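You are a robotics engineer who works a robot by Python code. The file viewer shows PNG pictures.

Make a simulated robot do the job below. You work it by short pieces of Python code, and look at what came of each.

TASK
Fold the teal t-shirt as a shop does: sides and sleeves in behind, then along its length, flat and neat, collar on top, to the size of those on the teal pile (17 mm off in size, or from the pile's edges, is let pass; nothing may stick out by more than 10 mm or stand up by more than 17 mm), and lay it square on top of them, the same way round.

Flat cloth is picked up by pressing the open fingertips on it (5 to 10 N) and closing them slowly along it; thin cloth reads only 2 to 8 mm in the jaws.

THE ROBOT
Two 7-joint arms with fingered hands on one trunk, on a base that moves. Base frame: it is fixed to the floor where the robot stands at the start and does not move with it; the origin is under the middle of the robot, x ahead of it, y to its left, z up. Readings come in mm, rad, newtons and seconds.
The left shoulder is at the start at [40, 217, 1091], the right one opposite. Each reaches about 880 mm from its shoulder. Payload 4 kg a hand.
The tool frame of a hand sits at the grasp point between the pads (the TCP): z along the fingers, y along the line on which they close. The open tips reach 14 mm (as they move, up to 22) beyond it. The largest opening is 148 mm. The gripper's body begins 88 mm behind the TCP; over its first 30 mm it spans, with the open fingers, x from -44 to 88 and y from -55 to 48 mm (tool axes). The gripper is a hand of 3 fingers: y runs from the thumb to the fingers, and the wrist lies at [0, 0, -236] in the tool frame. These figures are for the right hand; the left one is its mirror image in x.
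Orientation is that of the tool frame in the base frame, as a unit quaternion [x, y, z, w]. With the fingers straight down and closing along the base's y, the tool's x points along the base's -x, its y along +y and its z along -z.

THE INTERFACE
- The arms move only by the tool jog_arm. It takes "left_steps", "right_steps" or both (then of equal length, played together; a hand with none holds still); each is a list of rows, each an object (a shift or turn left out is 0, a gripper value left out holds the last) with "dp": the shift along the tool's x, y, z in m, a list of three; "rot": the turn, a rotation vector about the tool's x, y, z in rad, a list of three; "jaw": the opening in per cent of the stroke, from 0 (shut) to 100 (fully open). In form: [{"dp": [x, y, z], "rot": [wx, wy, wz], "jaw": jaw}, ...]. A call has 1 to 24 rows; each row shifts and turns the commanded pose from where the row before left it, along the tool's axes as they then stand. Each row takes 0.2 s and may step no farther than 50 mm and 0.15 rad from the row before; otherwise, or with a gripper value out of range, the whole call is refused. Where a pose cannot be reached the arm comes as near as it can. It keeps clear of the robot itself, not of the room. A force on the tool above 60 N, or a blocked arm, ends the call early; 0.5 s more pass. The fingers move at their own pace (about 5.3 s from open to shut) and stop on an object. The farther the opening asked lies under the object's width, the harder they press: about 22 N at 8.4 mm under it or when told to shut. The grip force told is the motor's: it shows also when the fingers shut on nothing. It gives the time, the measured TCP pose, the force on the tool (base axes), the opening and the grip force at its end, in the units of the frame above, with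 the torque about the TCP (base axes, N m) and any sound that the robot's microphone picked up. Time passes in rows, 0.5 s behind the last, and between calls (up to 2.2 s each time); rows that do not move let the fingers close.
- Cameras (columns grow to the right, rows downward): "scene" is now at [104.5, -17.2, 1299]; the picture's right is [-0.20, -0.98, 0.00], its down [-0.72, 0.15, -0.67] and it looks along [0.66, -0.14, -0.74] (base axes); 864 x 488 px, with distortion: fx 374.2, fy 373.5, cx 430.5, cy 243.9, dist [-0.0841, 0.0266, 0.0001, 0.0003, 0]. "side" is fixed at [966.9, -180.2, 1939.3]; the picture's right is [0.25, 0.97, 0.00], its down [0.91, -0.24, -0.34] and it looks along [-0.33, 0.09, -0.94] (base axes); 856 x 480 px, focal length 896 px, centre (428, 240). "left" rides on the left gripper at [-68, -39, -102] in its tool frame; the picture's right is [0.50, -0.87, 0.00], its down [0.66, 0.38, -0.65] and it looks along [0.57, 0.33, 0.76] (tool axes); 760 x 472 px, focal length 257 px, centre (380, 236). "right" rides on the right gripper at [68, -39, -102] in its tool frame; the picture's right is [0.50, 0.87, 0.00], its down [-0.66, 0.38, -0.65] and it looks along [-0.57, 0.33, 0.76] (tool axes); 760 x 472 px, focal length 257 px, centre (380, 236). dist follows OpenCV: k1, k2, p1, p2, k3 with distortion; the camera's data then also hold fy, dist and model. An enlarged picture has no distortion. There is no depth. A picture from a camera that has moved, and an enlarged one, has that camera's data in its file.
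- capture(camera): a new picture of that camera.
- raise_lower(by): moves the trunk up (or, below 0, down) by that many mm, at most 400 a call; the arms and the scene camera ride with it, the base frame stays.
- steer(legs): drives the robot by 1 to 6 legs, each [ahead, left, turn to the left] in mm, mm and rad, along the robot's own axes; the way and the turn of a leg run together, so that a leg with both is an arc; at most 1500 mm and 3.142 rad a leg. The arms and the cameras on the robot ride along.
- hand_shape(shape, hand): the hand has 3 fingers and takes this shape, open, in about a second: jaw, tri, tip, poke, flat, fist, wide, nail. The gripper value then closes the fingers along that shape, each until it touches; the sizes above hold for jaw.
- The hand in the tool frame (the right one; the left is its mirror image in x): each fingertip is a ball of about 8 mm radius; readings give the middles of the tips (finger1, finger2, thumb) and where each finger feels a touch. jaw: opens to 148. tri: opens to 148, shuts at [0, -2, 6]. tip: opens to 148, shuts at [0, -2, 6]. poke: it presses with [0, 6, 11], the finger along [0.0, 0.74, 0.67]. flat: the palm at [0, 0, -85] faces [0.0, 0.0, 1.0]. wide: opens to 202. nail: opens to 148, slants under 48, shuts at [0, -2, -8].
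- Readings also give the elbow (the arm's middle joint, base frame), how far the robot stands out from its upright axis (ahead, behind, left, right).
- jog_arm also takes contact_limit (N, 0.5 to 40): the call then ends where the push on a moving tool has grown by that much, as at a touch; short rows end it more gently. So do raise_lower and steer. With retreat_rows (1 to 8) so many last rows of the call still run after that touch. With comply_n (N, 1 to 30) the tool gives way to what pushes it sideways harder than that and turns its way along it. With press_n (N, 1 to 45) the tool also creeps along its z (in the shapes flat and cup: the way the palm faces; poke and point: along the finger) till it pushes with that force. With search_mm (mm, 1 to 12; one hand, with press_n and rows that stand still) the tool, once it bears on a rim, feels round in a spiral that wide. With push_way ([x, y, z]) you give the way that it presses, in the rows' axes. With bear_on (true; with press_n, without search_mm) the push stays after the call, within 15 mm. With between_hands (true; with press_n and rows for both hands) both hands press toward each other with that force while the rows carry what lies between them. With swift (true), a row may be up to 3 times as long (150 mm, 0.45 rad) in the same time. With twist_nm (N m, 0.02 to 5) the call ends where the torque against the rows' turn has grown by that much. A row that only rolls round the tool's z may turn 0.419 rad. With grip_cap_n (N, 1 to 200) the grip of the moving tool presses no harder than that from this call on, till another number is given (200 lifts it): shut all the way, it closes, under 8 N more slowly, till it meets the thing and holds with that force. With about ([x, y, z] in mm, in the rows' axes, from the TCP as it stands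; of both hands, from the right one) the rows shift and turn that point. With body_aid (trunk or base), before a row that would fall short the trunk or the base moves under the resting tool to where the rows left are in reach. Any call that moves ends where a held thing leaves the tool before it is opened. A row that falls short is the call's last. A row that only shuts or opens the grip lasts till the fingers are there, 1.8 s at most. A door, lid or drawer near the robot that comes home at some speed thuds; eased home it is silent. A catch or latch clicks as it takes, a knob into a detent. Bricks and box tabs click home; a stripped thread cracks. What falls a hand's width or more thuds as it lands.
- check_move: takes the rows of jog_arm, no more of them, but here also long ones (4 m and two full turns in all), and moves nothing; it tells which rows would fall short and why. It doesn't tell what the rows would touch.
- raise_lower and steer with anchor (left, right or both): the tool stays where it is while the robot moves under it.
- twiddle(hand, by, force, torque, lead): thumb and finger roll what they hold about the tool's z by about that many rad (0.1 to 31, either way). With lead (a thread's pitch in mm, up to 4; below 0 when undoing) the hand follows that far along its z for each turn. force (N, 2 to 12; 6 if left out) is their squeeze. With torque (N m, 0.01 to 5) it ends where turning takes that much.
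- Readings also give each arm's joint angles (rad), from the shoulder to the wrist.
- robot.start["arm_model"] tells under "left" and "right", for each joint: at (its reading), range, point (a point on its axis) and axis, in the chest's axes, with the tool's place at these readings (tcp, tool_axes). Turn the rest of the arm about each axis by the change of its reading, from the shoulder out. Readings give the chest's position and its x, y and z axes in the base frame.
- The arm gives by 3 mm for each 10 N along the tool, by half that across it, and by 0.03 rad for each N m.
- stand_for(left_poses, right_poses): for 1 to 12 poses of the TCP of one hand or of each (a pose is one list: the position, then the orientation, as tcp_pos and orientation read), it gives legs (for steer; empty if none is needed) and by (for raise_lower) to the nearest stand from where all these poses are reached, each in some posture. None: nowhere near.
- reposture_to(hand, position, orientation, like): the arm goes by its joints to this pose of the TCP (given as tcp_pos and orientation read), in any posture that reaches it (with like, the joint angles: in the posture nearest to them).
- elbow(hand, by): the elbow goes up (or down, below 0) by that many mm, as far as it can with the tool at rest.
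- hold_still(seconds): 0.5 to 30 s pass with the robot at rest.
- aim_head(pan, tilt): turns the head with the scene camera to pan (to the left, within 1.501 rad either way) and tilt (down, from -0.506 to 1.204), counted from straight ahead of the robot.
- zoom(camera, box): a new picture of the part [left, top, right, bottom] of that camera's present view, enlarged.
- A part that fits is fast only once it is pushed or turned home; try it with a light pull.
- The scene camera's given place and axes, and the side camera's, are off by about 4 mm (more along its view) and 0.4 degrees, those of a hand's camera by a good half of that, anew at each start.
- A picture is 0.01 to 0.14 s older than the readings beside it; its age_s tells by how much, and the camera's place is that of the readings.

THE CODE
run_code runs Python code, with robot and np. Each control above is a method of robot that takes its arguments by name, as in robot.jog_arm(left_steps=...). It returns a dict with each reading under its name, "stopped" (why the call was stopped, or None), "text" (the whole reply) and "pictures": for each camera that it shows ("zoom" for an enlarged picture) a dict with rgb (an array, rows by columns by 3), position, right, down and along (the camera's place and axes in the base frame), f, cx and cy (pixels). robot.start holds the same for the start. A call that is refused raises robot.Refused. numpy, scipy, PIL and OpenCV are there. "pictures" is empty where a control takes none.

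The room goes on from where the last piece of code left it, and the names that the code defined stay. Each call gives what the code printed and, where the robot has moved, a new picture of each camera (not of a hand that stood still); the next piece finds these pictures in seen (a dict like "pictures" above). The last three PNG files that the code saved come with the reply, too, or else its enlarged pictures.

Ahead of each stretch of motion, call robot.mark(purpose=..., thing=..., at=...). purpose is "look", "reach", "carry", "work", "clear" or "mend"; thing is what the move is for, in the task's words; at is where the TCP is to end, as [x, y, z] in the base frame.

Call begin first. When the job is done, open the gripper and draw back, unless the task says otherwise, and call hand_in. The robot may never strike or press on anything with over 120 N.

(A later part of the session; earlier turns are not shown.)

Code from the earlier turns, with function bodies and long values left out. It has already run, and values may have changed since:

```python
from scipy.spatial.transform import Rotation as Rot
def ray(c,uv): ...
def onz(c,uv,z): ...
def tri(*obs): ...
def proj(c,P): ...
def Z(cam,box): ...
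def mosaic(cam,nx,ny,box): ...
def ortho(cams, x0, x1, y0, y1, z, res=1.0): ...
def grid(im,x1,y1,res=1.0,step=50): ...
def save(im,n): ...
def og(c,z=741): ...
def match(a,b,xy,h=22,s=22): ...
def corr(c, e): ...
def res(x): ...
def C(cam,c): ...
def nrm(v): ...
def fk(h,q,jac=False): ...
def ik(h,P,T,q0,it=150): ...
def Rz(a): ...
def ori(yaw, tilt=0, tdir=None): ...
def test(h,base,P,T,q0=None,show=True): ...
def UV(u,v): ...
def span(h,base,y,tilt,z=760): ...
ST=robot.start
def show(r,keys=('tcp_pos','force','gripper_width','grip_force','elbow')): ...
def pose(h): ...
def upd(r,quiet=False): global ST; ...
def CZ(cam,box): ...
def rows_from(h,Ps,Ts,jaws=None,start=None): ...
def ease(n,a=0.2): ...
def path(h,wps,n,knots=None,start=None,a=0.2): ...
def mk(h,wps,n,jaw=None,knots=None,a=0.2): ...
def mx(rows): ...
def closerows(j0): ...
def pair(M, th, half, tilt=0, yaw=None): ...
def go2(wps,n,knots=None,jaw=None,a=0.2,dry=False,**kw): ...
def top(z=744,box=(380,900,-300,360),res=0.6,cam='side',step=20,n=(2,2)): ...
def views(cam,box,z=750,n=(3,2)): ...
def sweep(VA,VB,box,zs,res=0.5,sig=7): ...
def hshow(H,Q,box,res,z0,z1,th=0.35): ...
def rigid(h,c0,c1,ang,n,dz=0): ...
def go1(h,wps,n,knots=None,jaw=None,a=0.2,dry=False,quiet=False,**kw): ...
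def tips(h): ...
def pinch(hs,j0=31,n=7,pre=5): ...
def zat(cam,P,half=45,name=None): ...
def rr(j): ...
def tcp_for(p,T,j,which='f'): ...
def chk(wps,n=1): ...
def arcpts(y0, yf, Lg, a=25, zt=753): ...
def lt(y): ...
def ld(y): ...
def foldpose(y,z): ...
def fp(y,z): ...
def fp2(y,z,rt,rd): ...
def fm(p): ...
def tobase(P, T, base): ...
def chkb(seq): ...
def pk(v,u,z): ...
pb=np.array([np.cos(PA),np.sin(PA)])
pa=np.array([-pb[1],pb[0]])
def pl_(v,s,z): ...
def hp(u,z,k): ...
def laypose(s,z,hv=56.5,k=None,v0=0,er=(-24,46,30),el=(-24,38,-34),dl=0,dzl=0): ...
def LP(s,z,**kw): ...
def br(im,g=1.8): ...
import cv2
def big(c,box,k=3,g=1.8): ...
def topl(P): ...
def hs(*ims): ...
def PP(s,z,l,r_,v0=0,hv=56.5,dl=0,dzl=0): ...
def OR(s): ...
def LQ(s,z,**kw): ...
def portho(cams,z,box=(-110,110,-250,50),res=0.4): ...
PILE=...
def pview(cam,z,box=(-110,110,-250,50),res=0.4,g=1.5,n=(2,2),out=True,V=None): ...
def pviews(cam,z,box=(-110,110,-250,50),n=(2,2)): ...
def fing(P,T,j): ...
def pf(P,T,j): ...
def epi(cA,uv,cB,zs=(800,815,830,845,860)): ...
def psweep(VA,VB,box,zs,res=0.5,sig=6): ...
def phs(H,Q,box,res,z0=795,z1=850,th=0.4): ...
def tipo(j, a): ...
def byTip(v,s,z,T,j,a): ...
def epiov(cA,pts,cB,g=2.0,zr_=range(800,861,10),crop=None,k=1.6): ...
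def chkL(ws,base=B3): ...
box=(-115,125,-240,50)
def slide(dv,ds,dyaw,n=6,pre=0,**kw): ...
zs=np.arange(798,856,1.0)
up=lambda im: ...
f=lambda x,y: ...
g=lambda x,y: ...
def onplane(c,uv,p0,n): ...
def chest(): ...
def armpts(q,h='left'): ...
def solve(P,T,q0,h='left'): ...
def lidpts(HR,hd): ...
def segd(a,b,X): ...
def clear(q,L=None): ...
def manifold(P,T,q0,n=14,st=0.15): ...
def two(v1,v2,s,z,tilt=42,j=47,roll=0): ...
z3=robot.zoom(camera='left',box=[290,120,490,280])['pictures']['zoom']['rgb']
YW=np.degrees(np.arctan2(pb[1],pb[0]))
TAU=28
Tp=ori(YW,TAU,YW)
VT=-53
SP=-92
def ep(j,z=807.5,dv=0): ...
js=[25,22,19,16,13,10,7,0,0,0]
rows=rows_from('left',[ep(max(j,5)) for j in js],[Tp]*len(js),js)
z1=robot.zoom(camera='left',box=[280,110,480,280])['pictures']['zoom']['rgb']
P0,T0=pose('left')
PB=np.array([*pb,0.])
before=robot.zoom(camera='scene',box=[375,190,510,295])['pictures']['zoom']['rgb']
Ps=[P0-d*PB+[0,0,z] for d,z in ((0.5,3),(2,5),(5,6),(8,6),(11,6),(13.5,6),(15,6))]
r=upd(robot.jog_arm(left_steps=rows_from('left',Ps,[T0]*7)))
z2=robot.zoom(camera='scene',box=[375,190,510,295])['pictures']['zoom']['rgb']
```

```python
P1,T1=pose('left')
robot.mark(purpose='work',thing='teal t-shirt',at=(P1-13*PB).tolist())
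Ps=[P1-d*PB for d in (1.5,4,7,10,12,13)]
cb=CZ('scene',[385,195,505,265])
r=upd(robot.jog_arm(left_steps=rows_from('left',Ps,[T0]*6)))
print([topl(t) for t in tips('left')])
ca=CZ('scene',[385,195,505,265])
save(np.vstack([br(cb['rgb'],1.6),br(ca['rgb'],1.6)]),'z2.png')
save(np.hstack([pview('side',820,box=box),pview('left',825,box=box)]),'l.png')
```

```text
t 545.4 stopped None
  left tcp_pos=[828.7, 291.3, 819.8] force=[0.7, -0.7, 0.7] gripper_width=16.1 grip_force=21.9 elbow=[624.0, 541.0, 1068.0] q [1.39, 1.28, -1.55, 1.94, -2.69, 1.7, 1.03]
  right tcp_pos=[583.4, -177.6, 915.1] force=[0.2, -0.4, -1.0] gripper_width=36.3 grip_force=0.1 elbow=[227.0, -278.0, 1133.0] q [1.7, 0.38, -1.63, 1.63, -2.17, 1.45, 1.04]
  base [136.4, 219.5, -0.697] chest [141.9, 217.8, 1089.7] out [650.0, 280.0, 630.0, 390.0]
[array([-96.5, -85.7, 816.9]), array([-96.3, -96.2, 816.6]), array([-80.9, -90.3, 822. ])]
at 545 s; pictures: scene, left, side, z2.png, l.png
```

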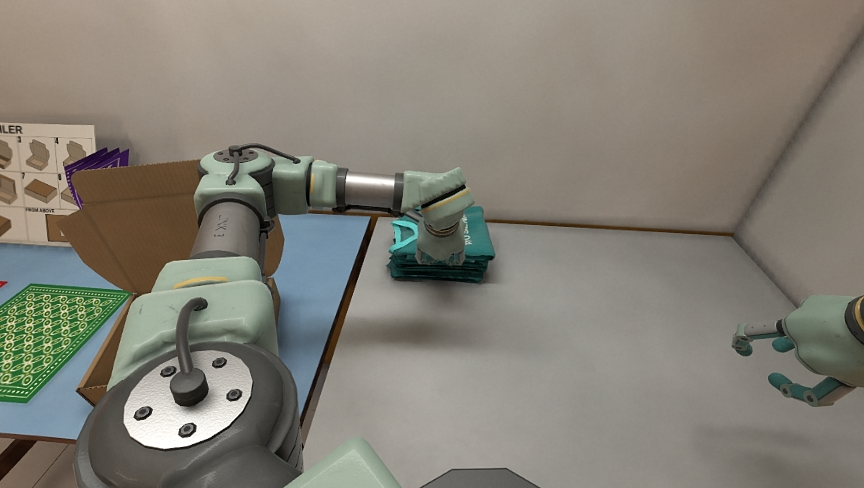

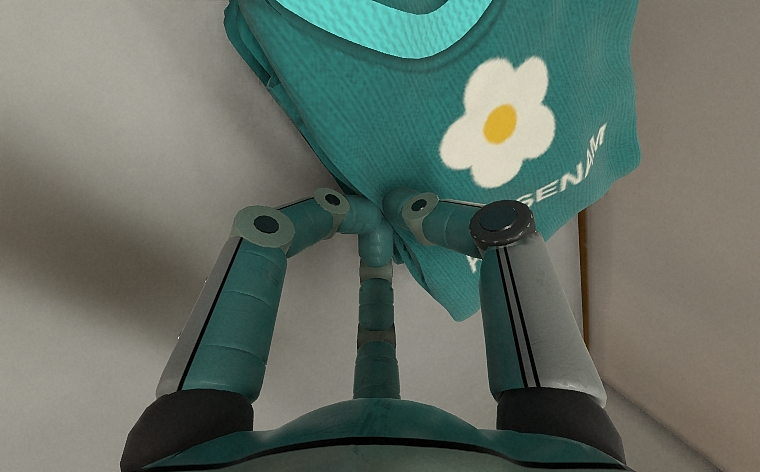

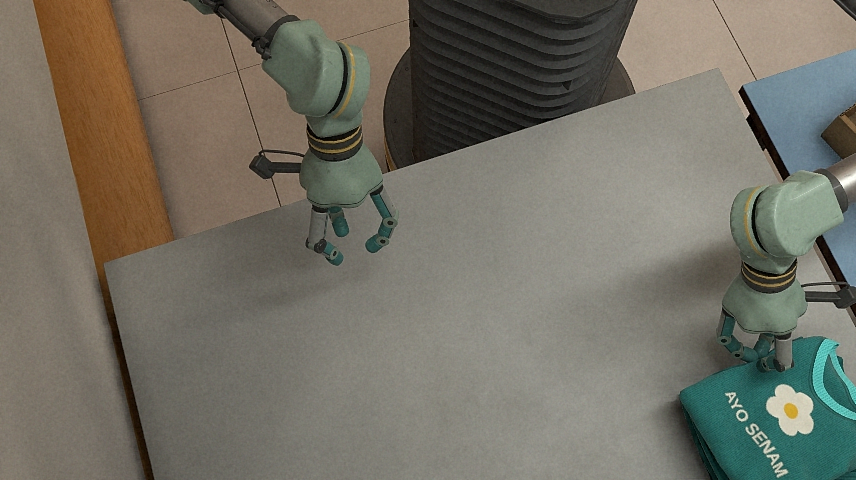

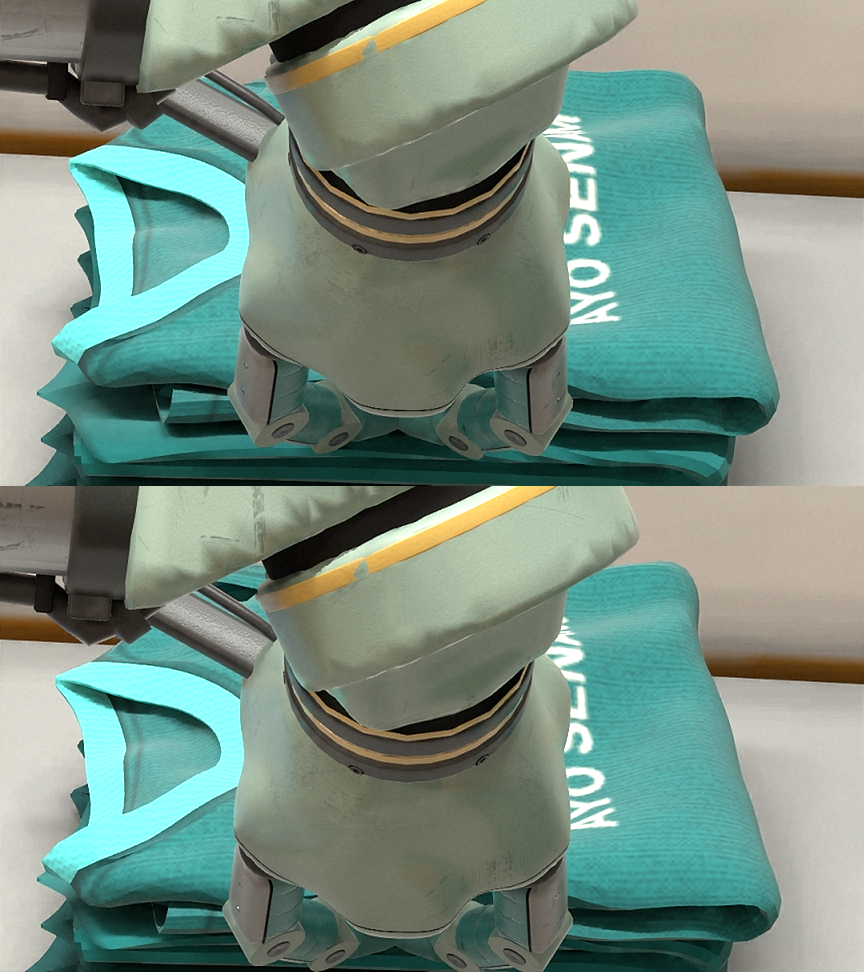

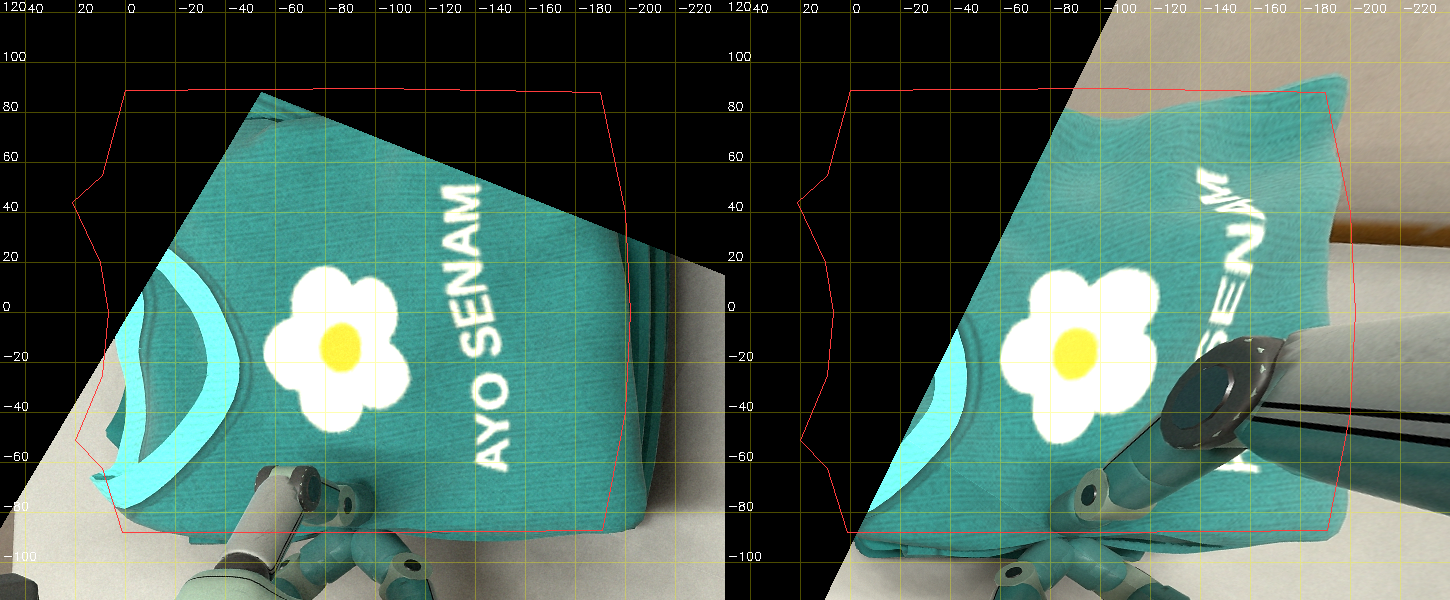

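```python
P1,T1=pose('left')
Pl=pl_(45,-30,888)
robot.mark(purpose='clear',thing='teal t-shirt',at=(P1-18*PB+[0,0,45]).tolist())
js=[6,9.5,13,16.5,20,23.5,27,30.5,34,37.5]
Ps=[P1-PB*d+[0,0,z] for d,z in ((0,-2),(1,-2),(2.5,-1),(4,0),(6,1),(9,3),(12,7),(15,14),(17,26),(17,42))]
r=upd(robot.jog_arm(left_steps=rows_from('left',Ps,[T1]*10,js)),True)
robot.mark(purpose='look',thing='teal t-shirt',at=Pl.tolist())
r=go1('left',[(pl_(-60,-80,885),ori(7,20,7)),(Pl,ori(7,3,7))],12,jaw=list(np.linspace(41,80,12)))
VA=pviews('scene',825,box); VB=pviews('side',825,box); VL=pviews('left',825,box)
save(np.hstack([pview('side',820,box=box,V=VB),pview('left',820,box=box,V=VL)]),'l.png')
z2=robot.zoom(camera='scene',box=[375,190,510,295])['pictures']['zoom']['rgb'];save(br(z2,1.6),'z2.png')
H1,Q1=psweep(VA,VB,box,zs,res=0.4,sig=8); H2,Q2=psweep(VA,VL,box,zs,res=0.4,sig=8)
save(np.hstack([phs(H1,Q1,box,0.4),phs(H2,Q2,box,0.4)]),'h.png')
```

```text
t 551.2 stopped None
  left tcp_pos=[960.7, 369.4, 888.6] force=[0.7, 0.0, 0.5] gripper_width=117.2 grip_force=0.1 elbow=[669.0, 412.0, 1111.0] q [1.66, 0.91, -1.61, 0.48, -2.22, 1.93, -0.24]
  right tcp_pos=[583.3, -177.5, 915.3] force=[0.1, -0.2, -1.1] gripper_width=36.3 grip_force=0.1 elbow=[227.0, -279.0, 1134.0] q [1.7, 0.39, -1.63, 1.63, -2.18, 1.45, 1.04]
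  base [136.4, 219.5, -0.697] chest [142.5, 217.7, 1090.2] out [650.0, 280.0, 740.0, 390.0]
at 551 s; pictures: scene, left, side, l.png, z2.png, h.png
```

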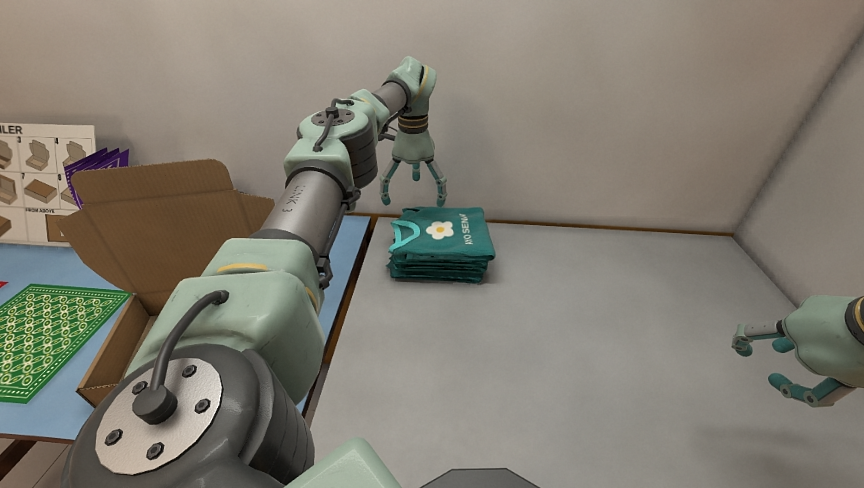

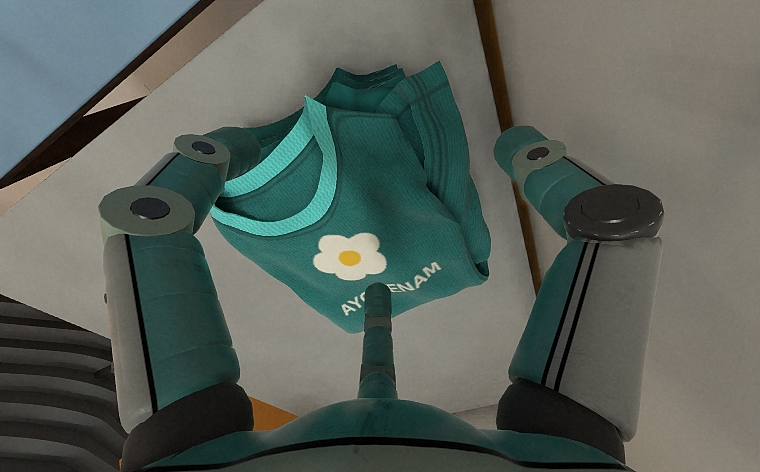

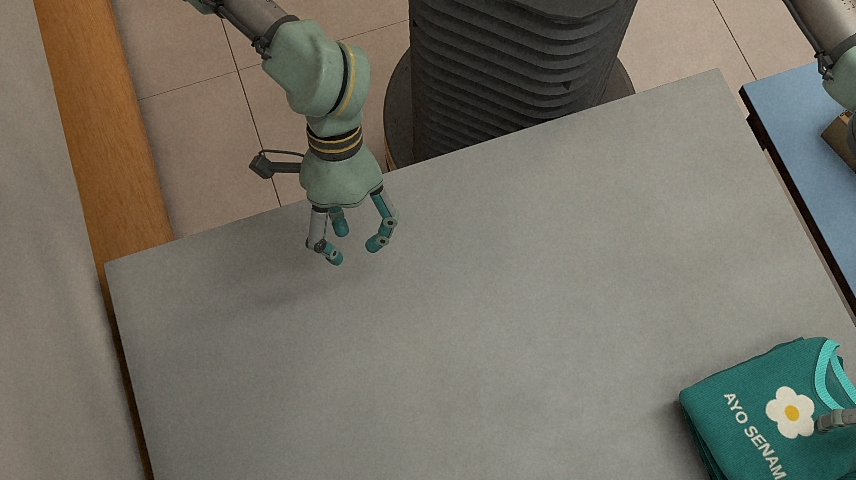

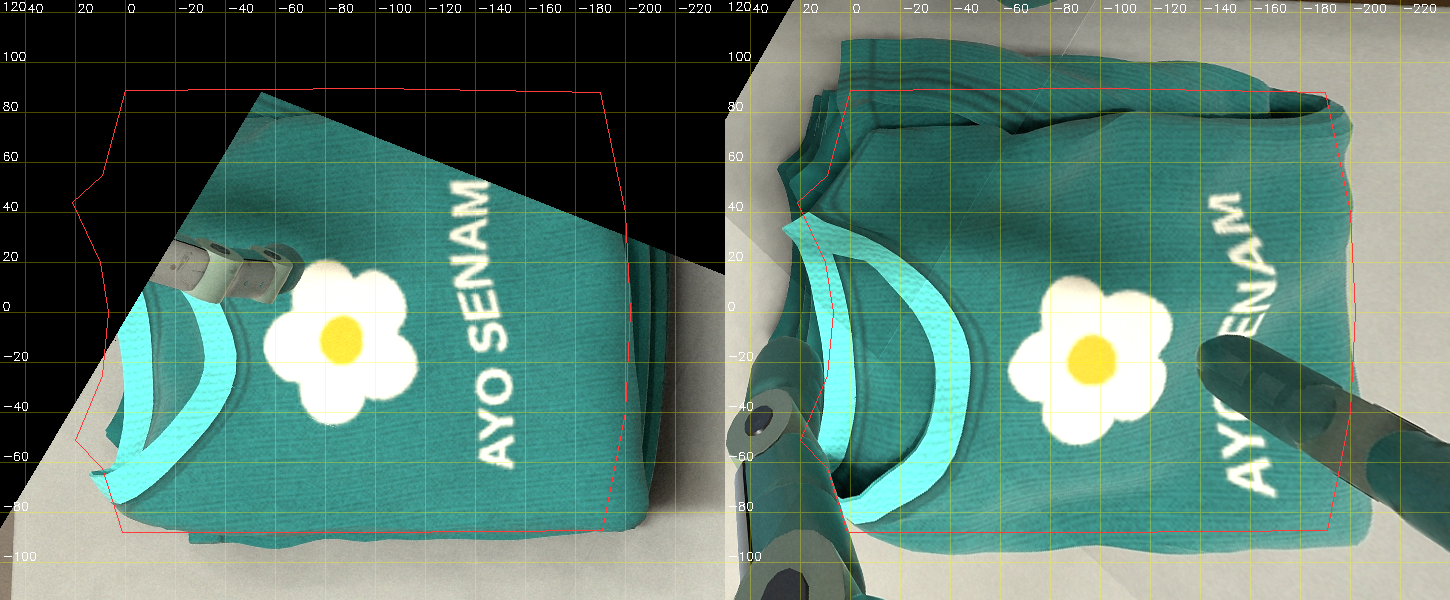

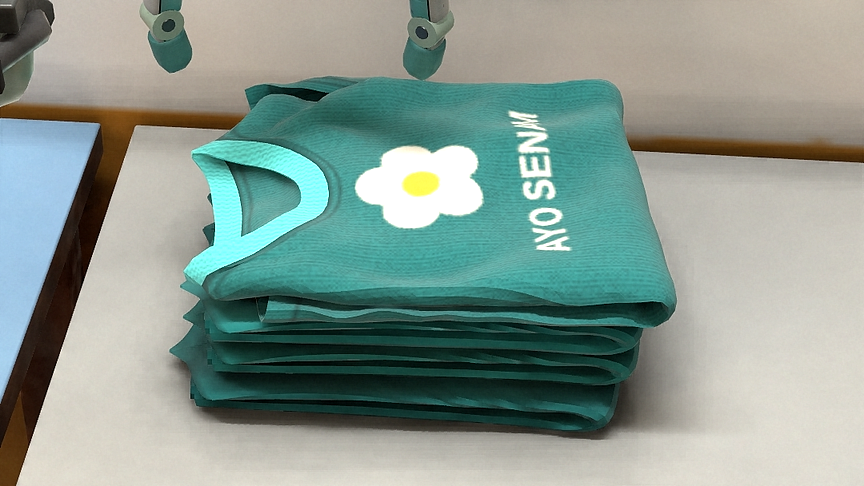

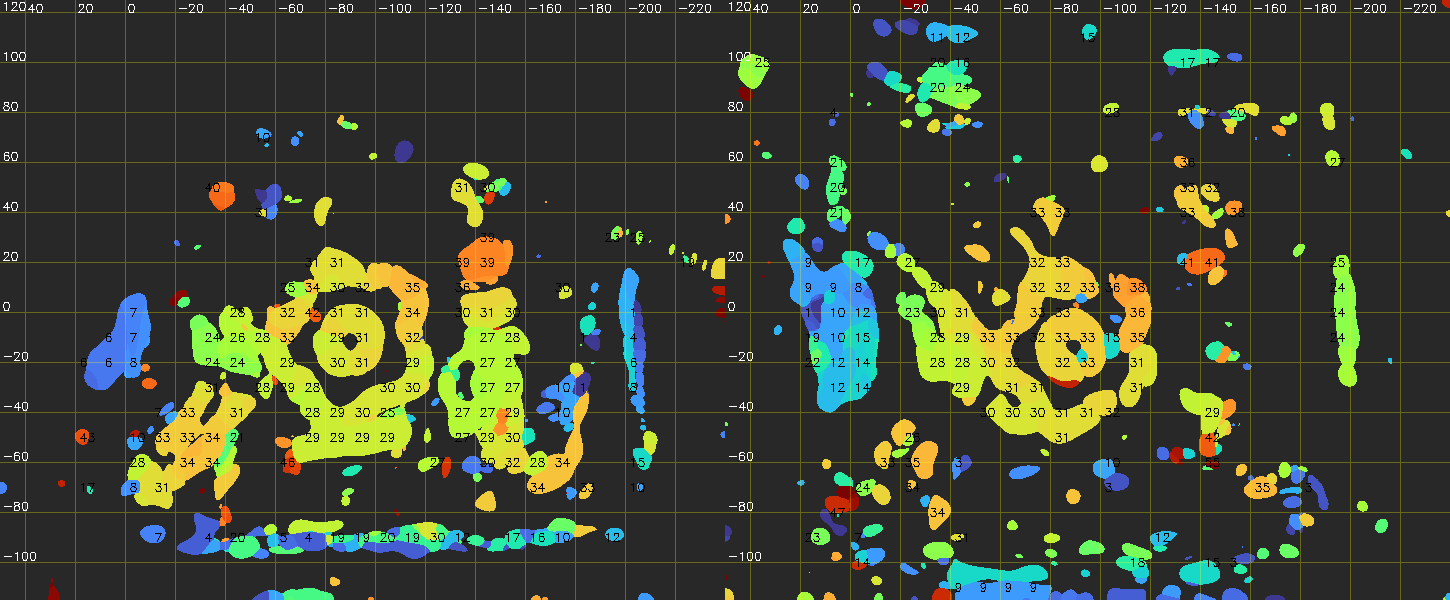

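```python
z1=robot.zoom(camera='left',box=[320,50,500,170])['pictures']['zoom']['rgb']; save(br(z1,2.0),'z1.png')
z3=robot.zoom(camera='left',box=[360,150,540,300])['pictures']['zoom']['rgb']; save(br(z3,2.0),'z3.png')
z2=robot.zoom(camera='scene',box=[395,198,445,226])['pictures']['zoom']['rgb'];save(br(z2,2.0),'z2.png')
```

```text
at 551 s; pictures: z1.png, z3.png, z2.png
```

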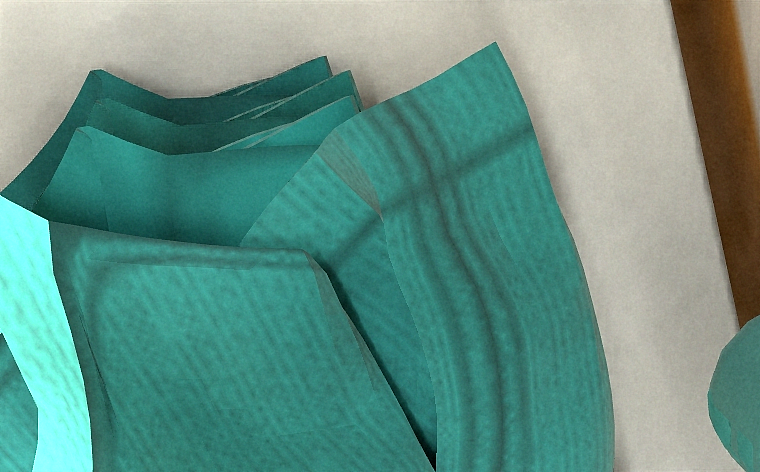

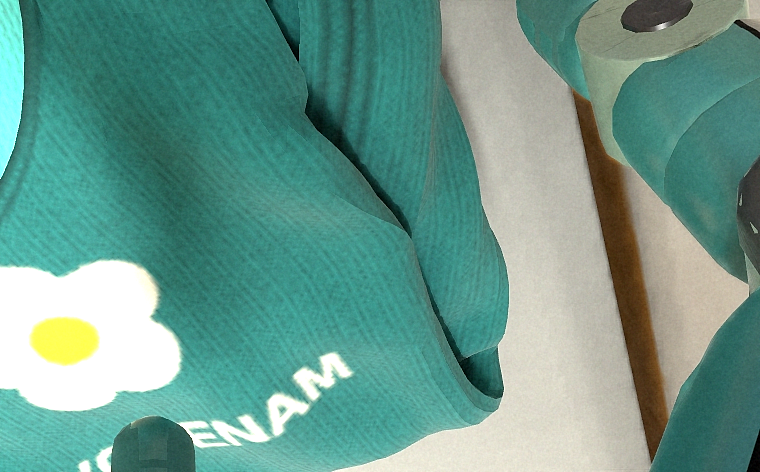

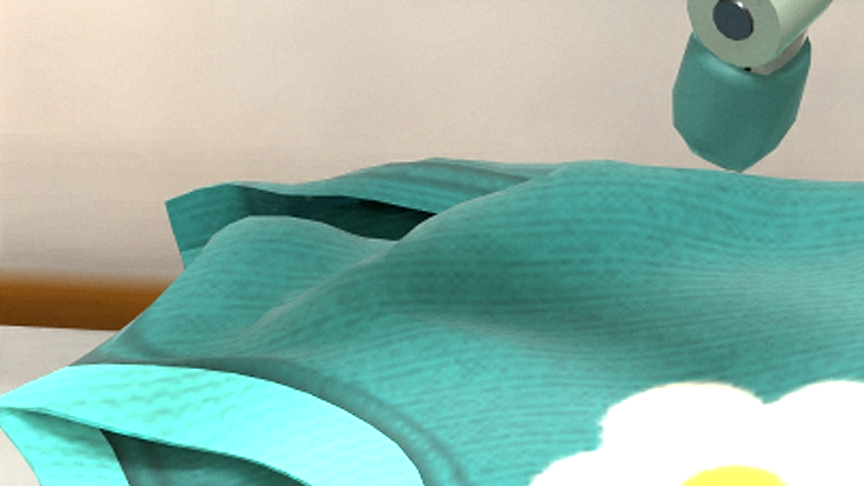

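```python
JS=45; TS=24
S0_=two(104,104,-45,846,TS,JS); S1_=two(95,95.5,-45,824,TS,JS); S2_=two(88,90,-45,818.5,TS,JS); S3_=two(72,77,-45,818,TS,JS); S4_=two(53,63,-44,818,TS,JS)
q=np.array(ST['left_joint angles'])
for w in (S0_,S1_,S3_,S4_):
    q,e,_=solve(*w,q); print([topl(w[0]+w[1]@tipo(JS,a)).tolist() for a in (150,30,270)],(w[0]+w[1]@tipo(JS,270)).round(),round(e,1),round(clear(q)))
robot.mark(purpose='reach',thing='teal t-shirt',at=S1_[0].tolist())
r=go1('left',[S0_],10,jaw=list(np.linspace(76,JS,9))+[JS],quiet=True)
robot.mark(purpose='work',thing='teal t-shirt',at=S4_[0].tolist())
r=go1('left',[S1_,S2_,S3_],10)
print([topl(t) for t in tips('left')])
z1=robot.zoom(camera='left',box=[230,60,530,290])['pictures']['zoom']['rgb']; save(br(z1,2.0),'z1.png')
z2=robot.zoom(camera='scene',box=[380,190,480,250])['pictures']['zoom']['rgb'];save(br(z2,1.8),'z2.png')
```

```text
[[104.0, -9.3, 846.0], [104.0, -80.7, 846.0], [160.5, -45.0, 871.2]] [1075.  368.  871.] 0.0 174
[[95.0, -9.3, 824.0], [95.5, -80.7, 824.0], [151.8, -44.6, 849.2]] [1067.  367.  849.] 0.0 159
[[72.0, -9.4, 818.0], [77.0, -80.6, 818.0], [130.9, -41.0, 843.2]] [1045.  368.  843.] 0.1 143
[[53.0, -8.6, 818.0], [63.0, -79.4, 818.0], [114.0, -36.1, 843.2]] [1028.  371.  843.] 0.0 138
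t 556.9 stopped None
  left tcp_pos=[1005.7, 360.9, 832.2] force=[0.6, 0.0, 0.4] gripper_width=66.7 grip_force=0.1 elbow=[657.0, 464.0, 1068.0] q [1.45, 1.06, -1.48, 0.92, -2.31, 1.45, 0.38]
  right tcp_pos=[583.4, -177.6, 915.1] force=[0.6, -1.2, -0.6] gripper_width=36.3 grip_force=0.1 elbow=[227.0, -279.0, 1134.0] q [1.7, 0.39, -1.63, 1.63, -2.18, 1.45, 1.04]
  base [136.4, 219.5, -0.697] chest [142.5, 217.7, 1090.2] out [650.0, 280.0, 730.0, 390.0]
[array([ 72.6, -10.2, 818.9]), array([ 77.6, -81. , 818.8]), array([131.4, -40.1, 843.2])]
at 557 s; pictures: scene, left, side, z1.png, z2.png
```

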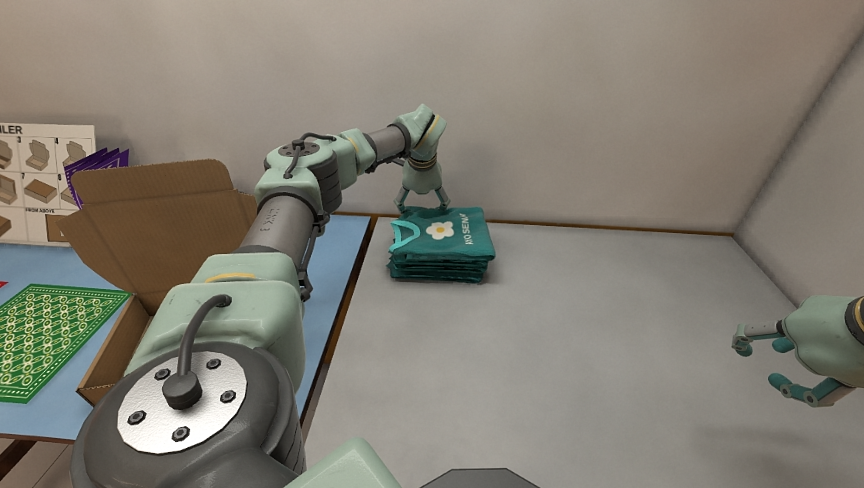

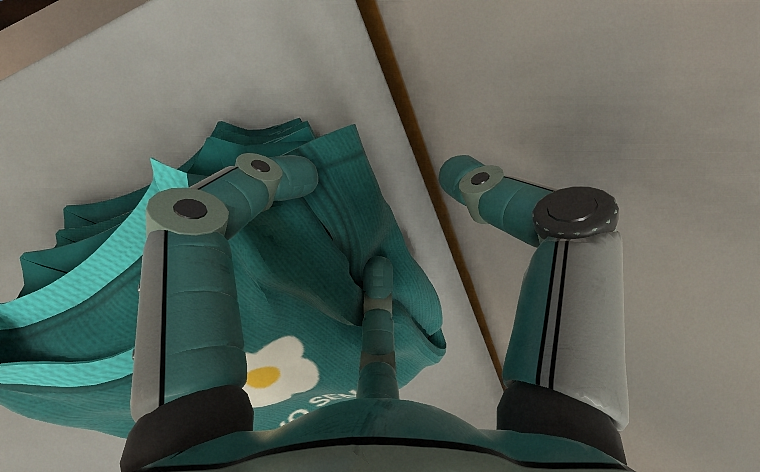

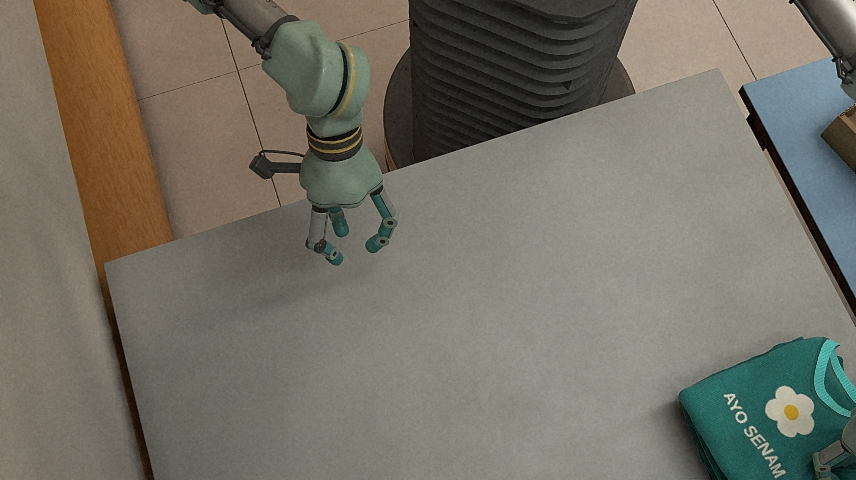

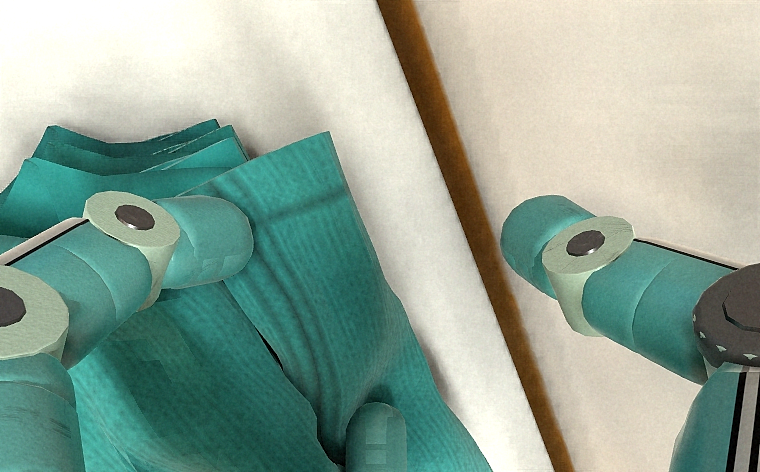

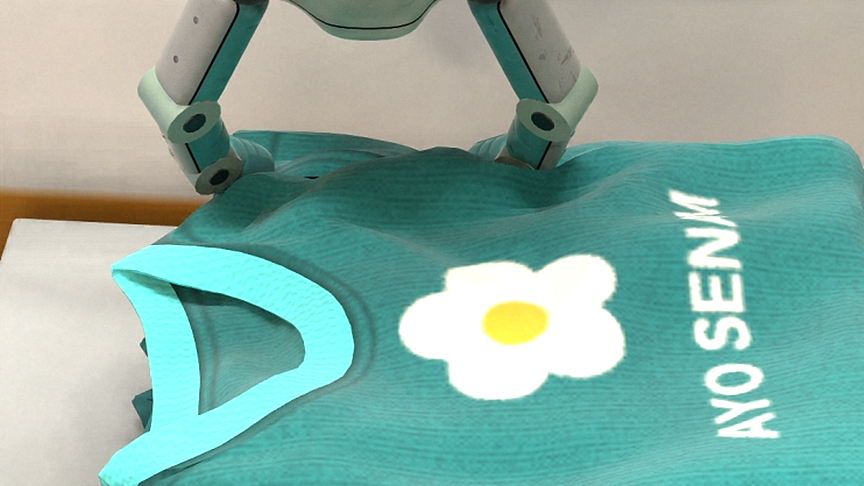

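```python
bf=(20,125,-210,40)
def farview(z=815,name='f.png'):
    V=pviews('left',z,bf,n=(2,2)); im=grid(br(portho(V,z,bf,0.2),2.0),bf[1],bf[3],0.2,10)
    pts=np.c_[(bf[3]-PILE[:,1])/0.2,(bf[1]-PILE[:,0])/0.2].round().astype(np.int32); cv2.polylines(im,[pts],True,(255,60,60),1)
    save(im,name); print('camera',topl(V[0]['position'])); return V
V=farview()
```

```text
camera [ 83.2  22.6 939.9]
at 557 s; pictures: f.png
```

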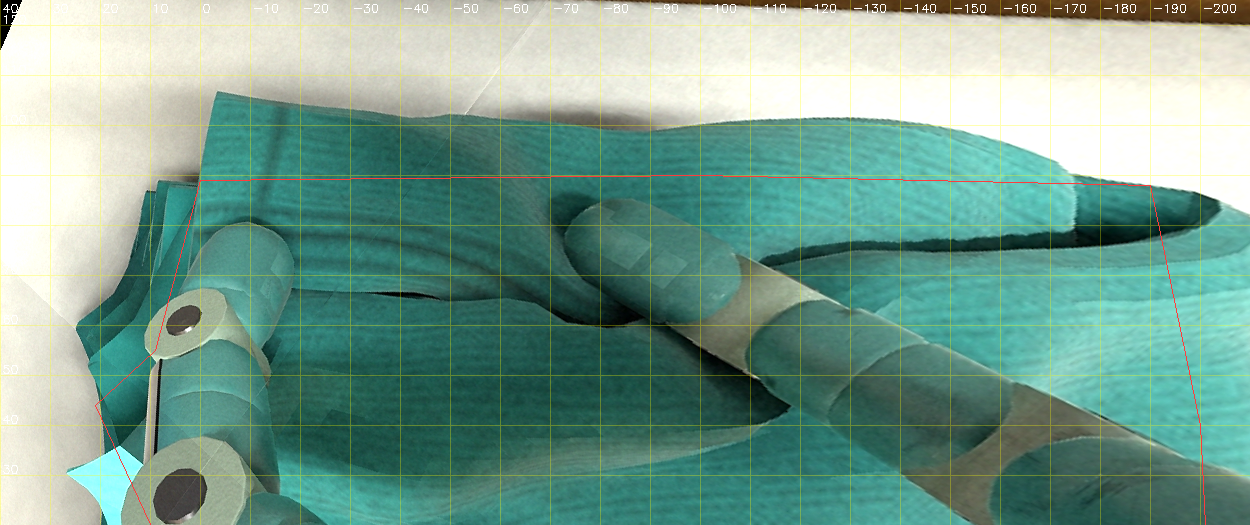

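```python
def two2(v1,z1,v2,s2,z2,tilt=24,j=45):
    sp=np.sqrt(3)*rr(j); ds=np.sqrt(sp**2-(v1-v2)**2-(z1-z2)**2)
    a_=pl_(v1,s2+ds,z1); b_=pl_(v2,s2,z2); u=(a_-b_)/sp
    yw=np.degrees(np.arctan2(u[1],u[0]))-90; T=ori(yw,tilt,yw)
    u0=np.array([u[0],u[1],0]);u0/=np.linalg.norm(u0)
    T=Rot.from_rotvec(np.cross(u0,u)/max(1e-9,np.linalg.norm(np.cross(u0,u)))*np.arccos(np.clip(u0@u,-1,1))).as_matrix()@T
    return tcp_for((a_+b_)/2,T,j),T
Wa=two2(75,826,77.6,-81,817.5); Wb=two2(88,826,77.6,-81,817); Wc=two2(87,815.5,77,-81,816); Wd=two2(52,815.3,55,-81,816)
for w in (Wa,Wb,Wc,Wd): print([topl(w[0]+w[1]@tipo(JS,a)).tolist() for a in (150,30,270)])
robot.mark(purpose='work',thing='teal t-shirt',at=Wd[0].tolist())
r=go1('left',[Wa,Wb,Wc],9,knots=[0,0.3,0.65,1] if False else None,quiet=True)
print([topl(t) for t in tips('left')],r['left_force'])
r=go1('left',[Wd],9)
print([topl(t) for t in tips('left')])
V=farview()
z2=robot.zoom(camera='scene',box=[380,190,480,250])['pictures']['zoom']['rgb'];save(br(z2,1.8),'z2.png')
z1=robot.zoom(camera='left',box=[230,60,530,290])['pictures']['zoom']['rgb']; save(br(z1,2.0),'z1.png')
```

```text
[[75.0, -10.1, 826.0], [77.6, -81.0, 817.5], [132.9, -46.5, 846.7]]
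[[88.0, -10.9, 826.0], [77.6, -81.0, 817.0], [138.2, -57.4, 846.5]]
[[87.0, -10.3, 815.5], [77.0, -81.0, 816.0], [138.0, -53.4, 840.9]]
[[52.0, -9.6, 815.3], [55.0, -81.0, 816.0], [110.0, -42.7, 840.8]]
[array([ 87.5, -12.1, 816.1]), array([ 76.7, -81.2, 815.6]), array([138.8, -53.2, 841.1])] [-0.3, -0.5, 1.0]
t 561.3 stopped None
  left tcp_pos=[985.2, 357.5, 830.0] force=[0.8, 0.0, 1.0] gripper_width=66.7 grip_force=0.0 elbow=[648.0, 492.0, 1067.0] q [1.42, 1.14, -1.47, 1.11, -2.35, 1.45, 0.48]
  right tcp_pos=[583.4, -177.6, 915.1] force=[0.6, -0.6, -0.8] gripper_width=36.3 grip_force=0.0 elbow=[227.0, -279.0, 1134.0] q [1.7, 0.39, -1.63, 1.63, -2.18, 1.45, 1.04]
  base [136.4, 219.5, -0.697] chest [142.4, 217.9, 1090.2] out [650.0, 280.0, 710.0, 390.0]
[array([ 52.9, -10.7, 816.1]), array([ 54.6, -80.8, 816. ]), array([110.5, -41.9, 841.7])]
camera [ 62.2  22.9 936.9]
at 561 s; pictures: scene, left, side, f.png, z2.png, z1.png
```

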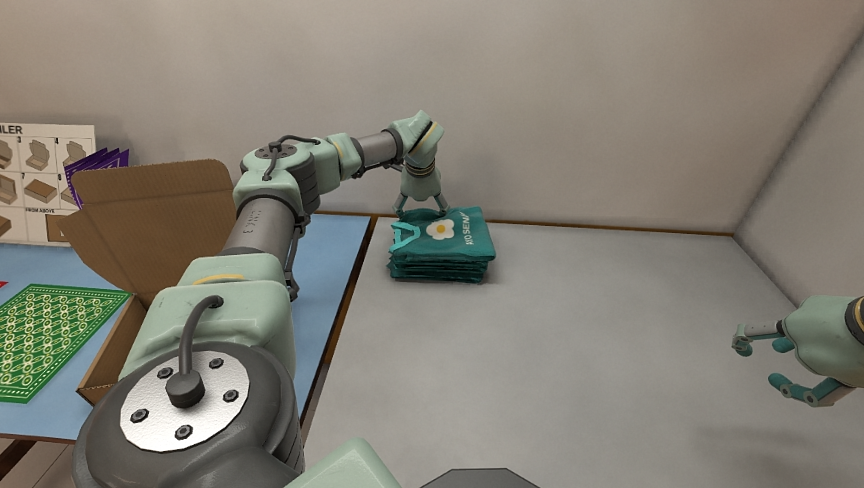

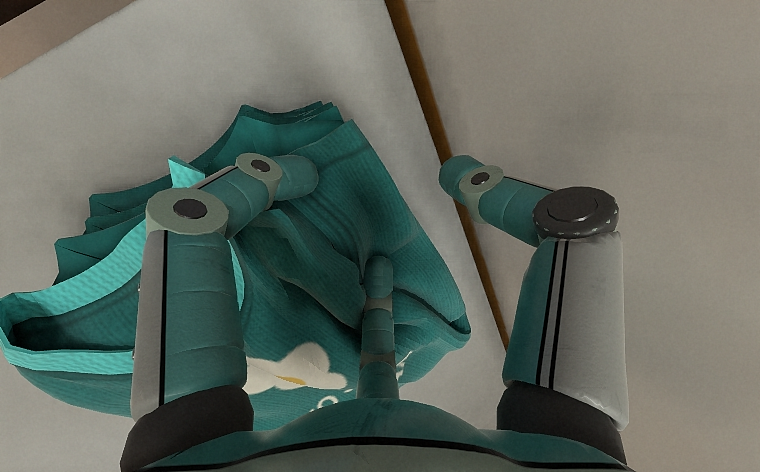

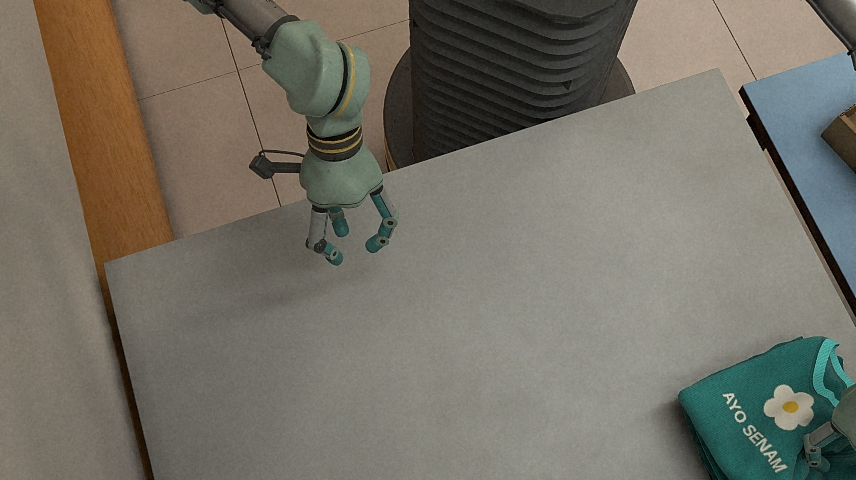

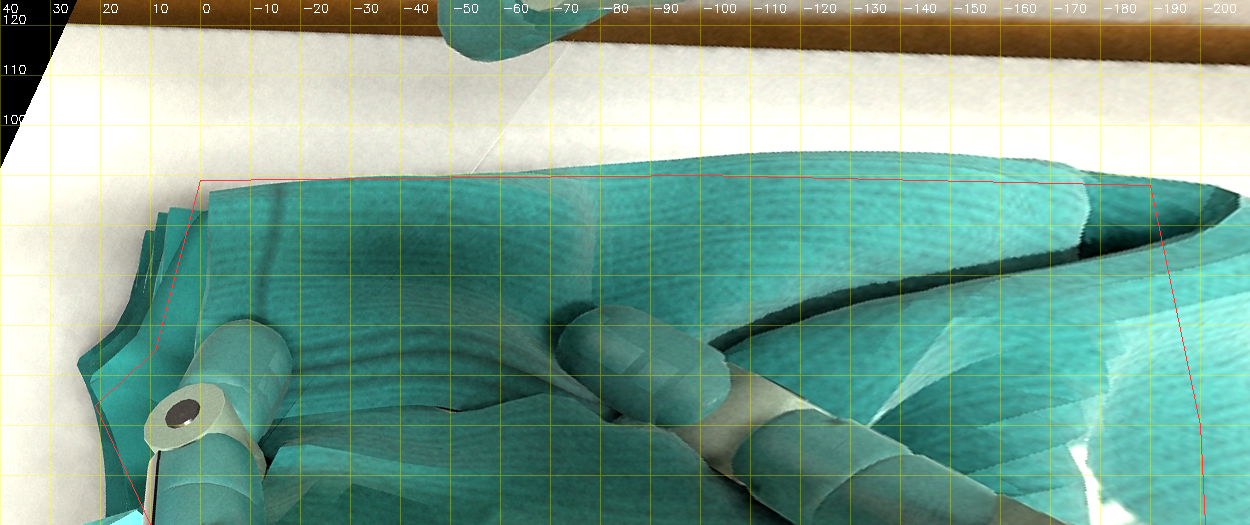

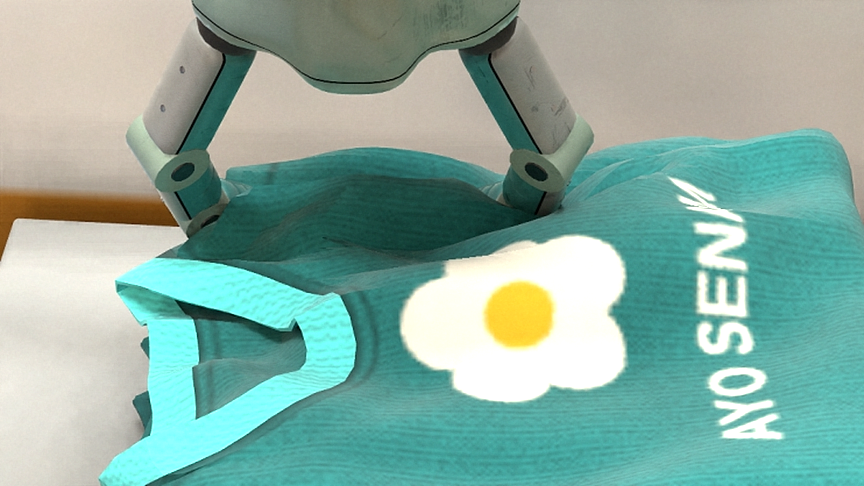

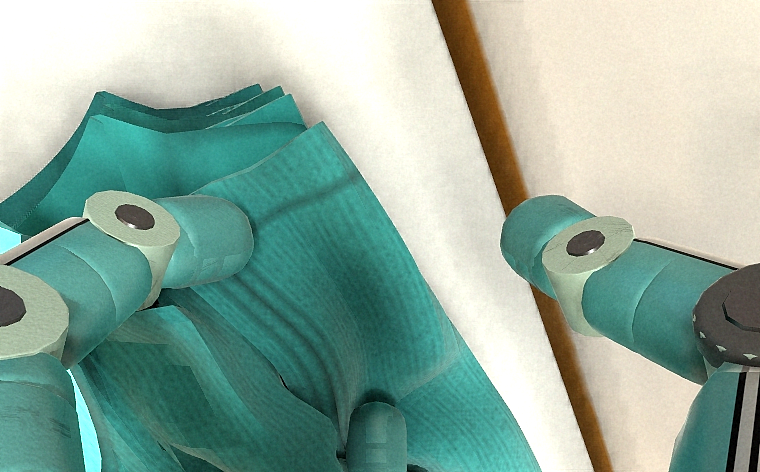

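```python
We=two2(48,815.3,46,-81,816); Wf=two2(49,828,47,-81,829); Wg=two2(56,860,55,-81,860)
r=go1('left',[We],3,quiet=True)
robot.mark(purpose='clear',thing='teal t-shirt',at=Wg[0].tolist())
r=go1('left',[Wf,Wg],7)
V=farview()
z2=robot.zoom(camera='scene',box=[375,190,510,295])['pictures']['zoom']['rgb'];save(br(z2,1.6),'z2.png')
VA=pviews('scene',825,box); VB=pviews('side',825,box); VL=pviews('left',825,box)
save(np.hstack([pview('side',820,box=box,V=VB),pview('left',820,box=box,V=VL)]),'l.png')
```

```text
t 564.0 stopped None
  left tcp_pos=[987.2, 356.4, 872.9] force=[-0.5, -0.4, 0.5] gripper_width=67.0 grip_force=0.0 elbow=[648.0, 493.0, 1085.0] q [1.52, 1.14, -1.48, 1.1, -2.35, 1.54, 0.34]
  right tcp_pos=[583.4, -177.6, 915.1] force=[0.2, -0.6, -0.8] gripper_width=36.3 grip_force=0.1 elbow=[227.0, -279.0, 1134.0] q [1.7, 0.39, -1.63, 1.63, -2.18, 1.45, 1.04]
  base [136.4, 219.5, -0.697] chest [142.4, 217.8, 1090.2] out [650.0, 280.0, 720.0, 390.0]
camera [ 68.7  21.1 980.4]
at 564 s; pictures: scene, left, side, f.png, z2.png, l.png
```

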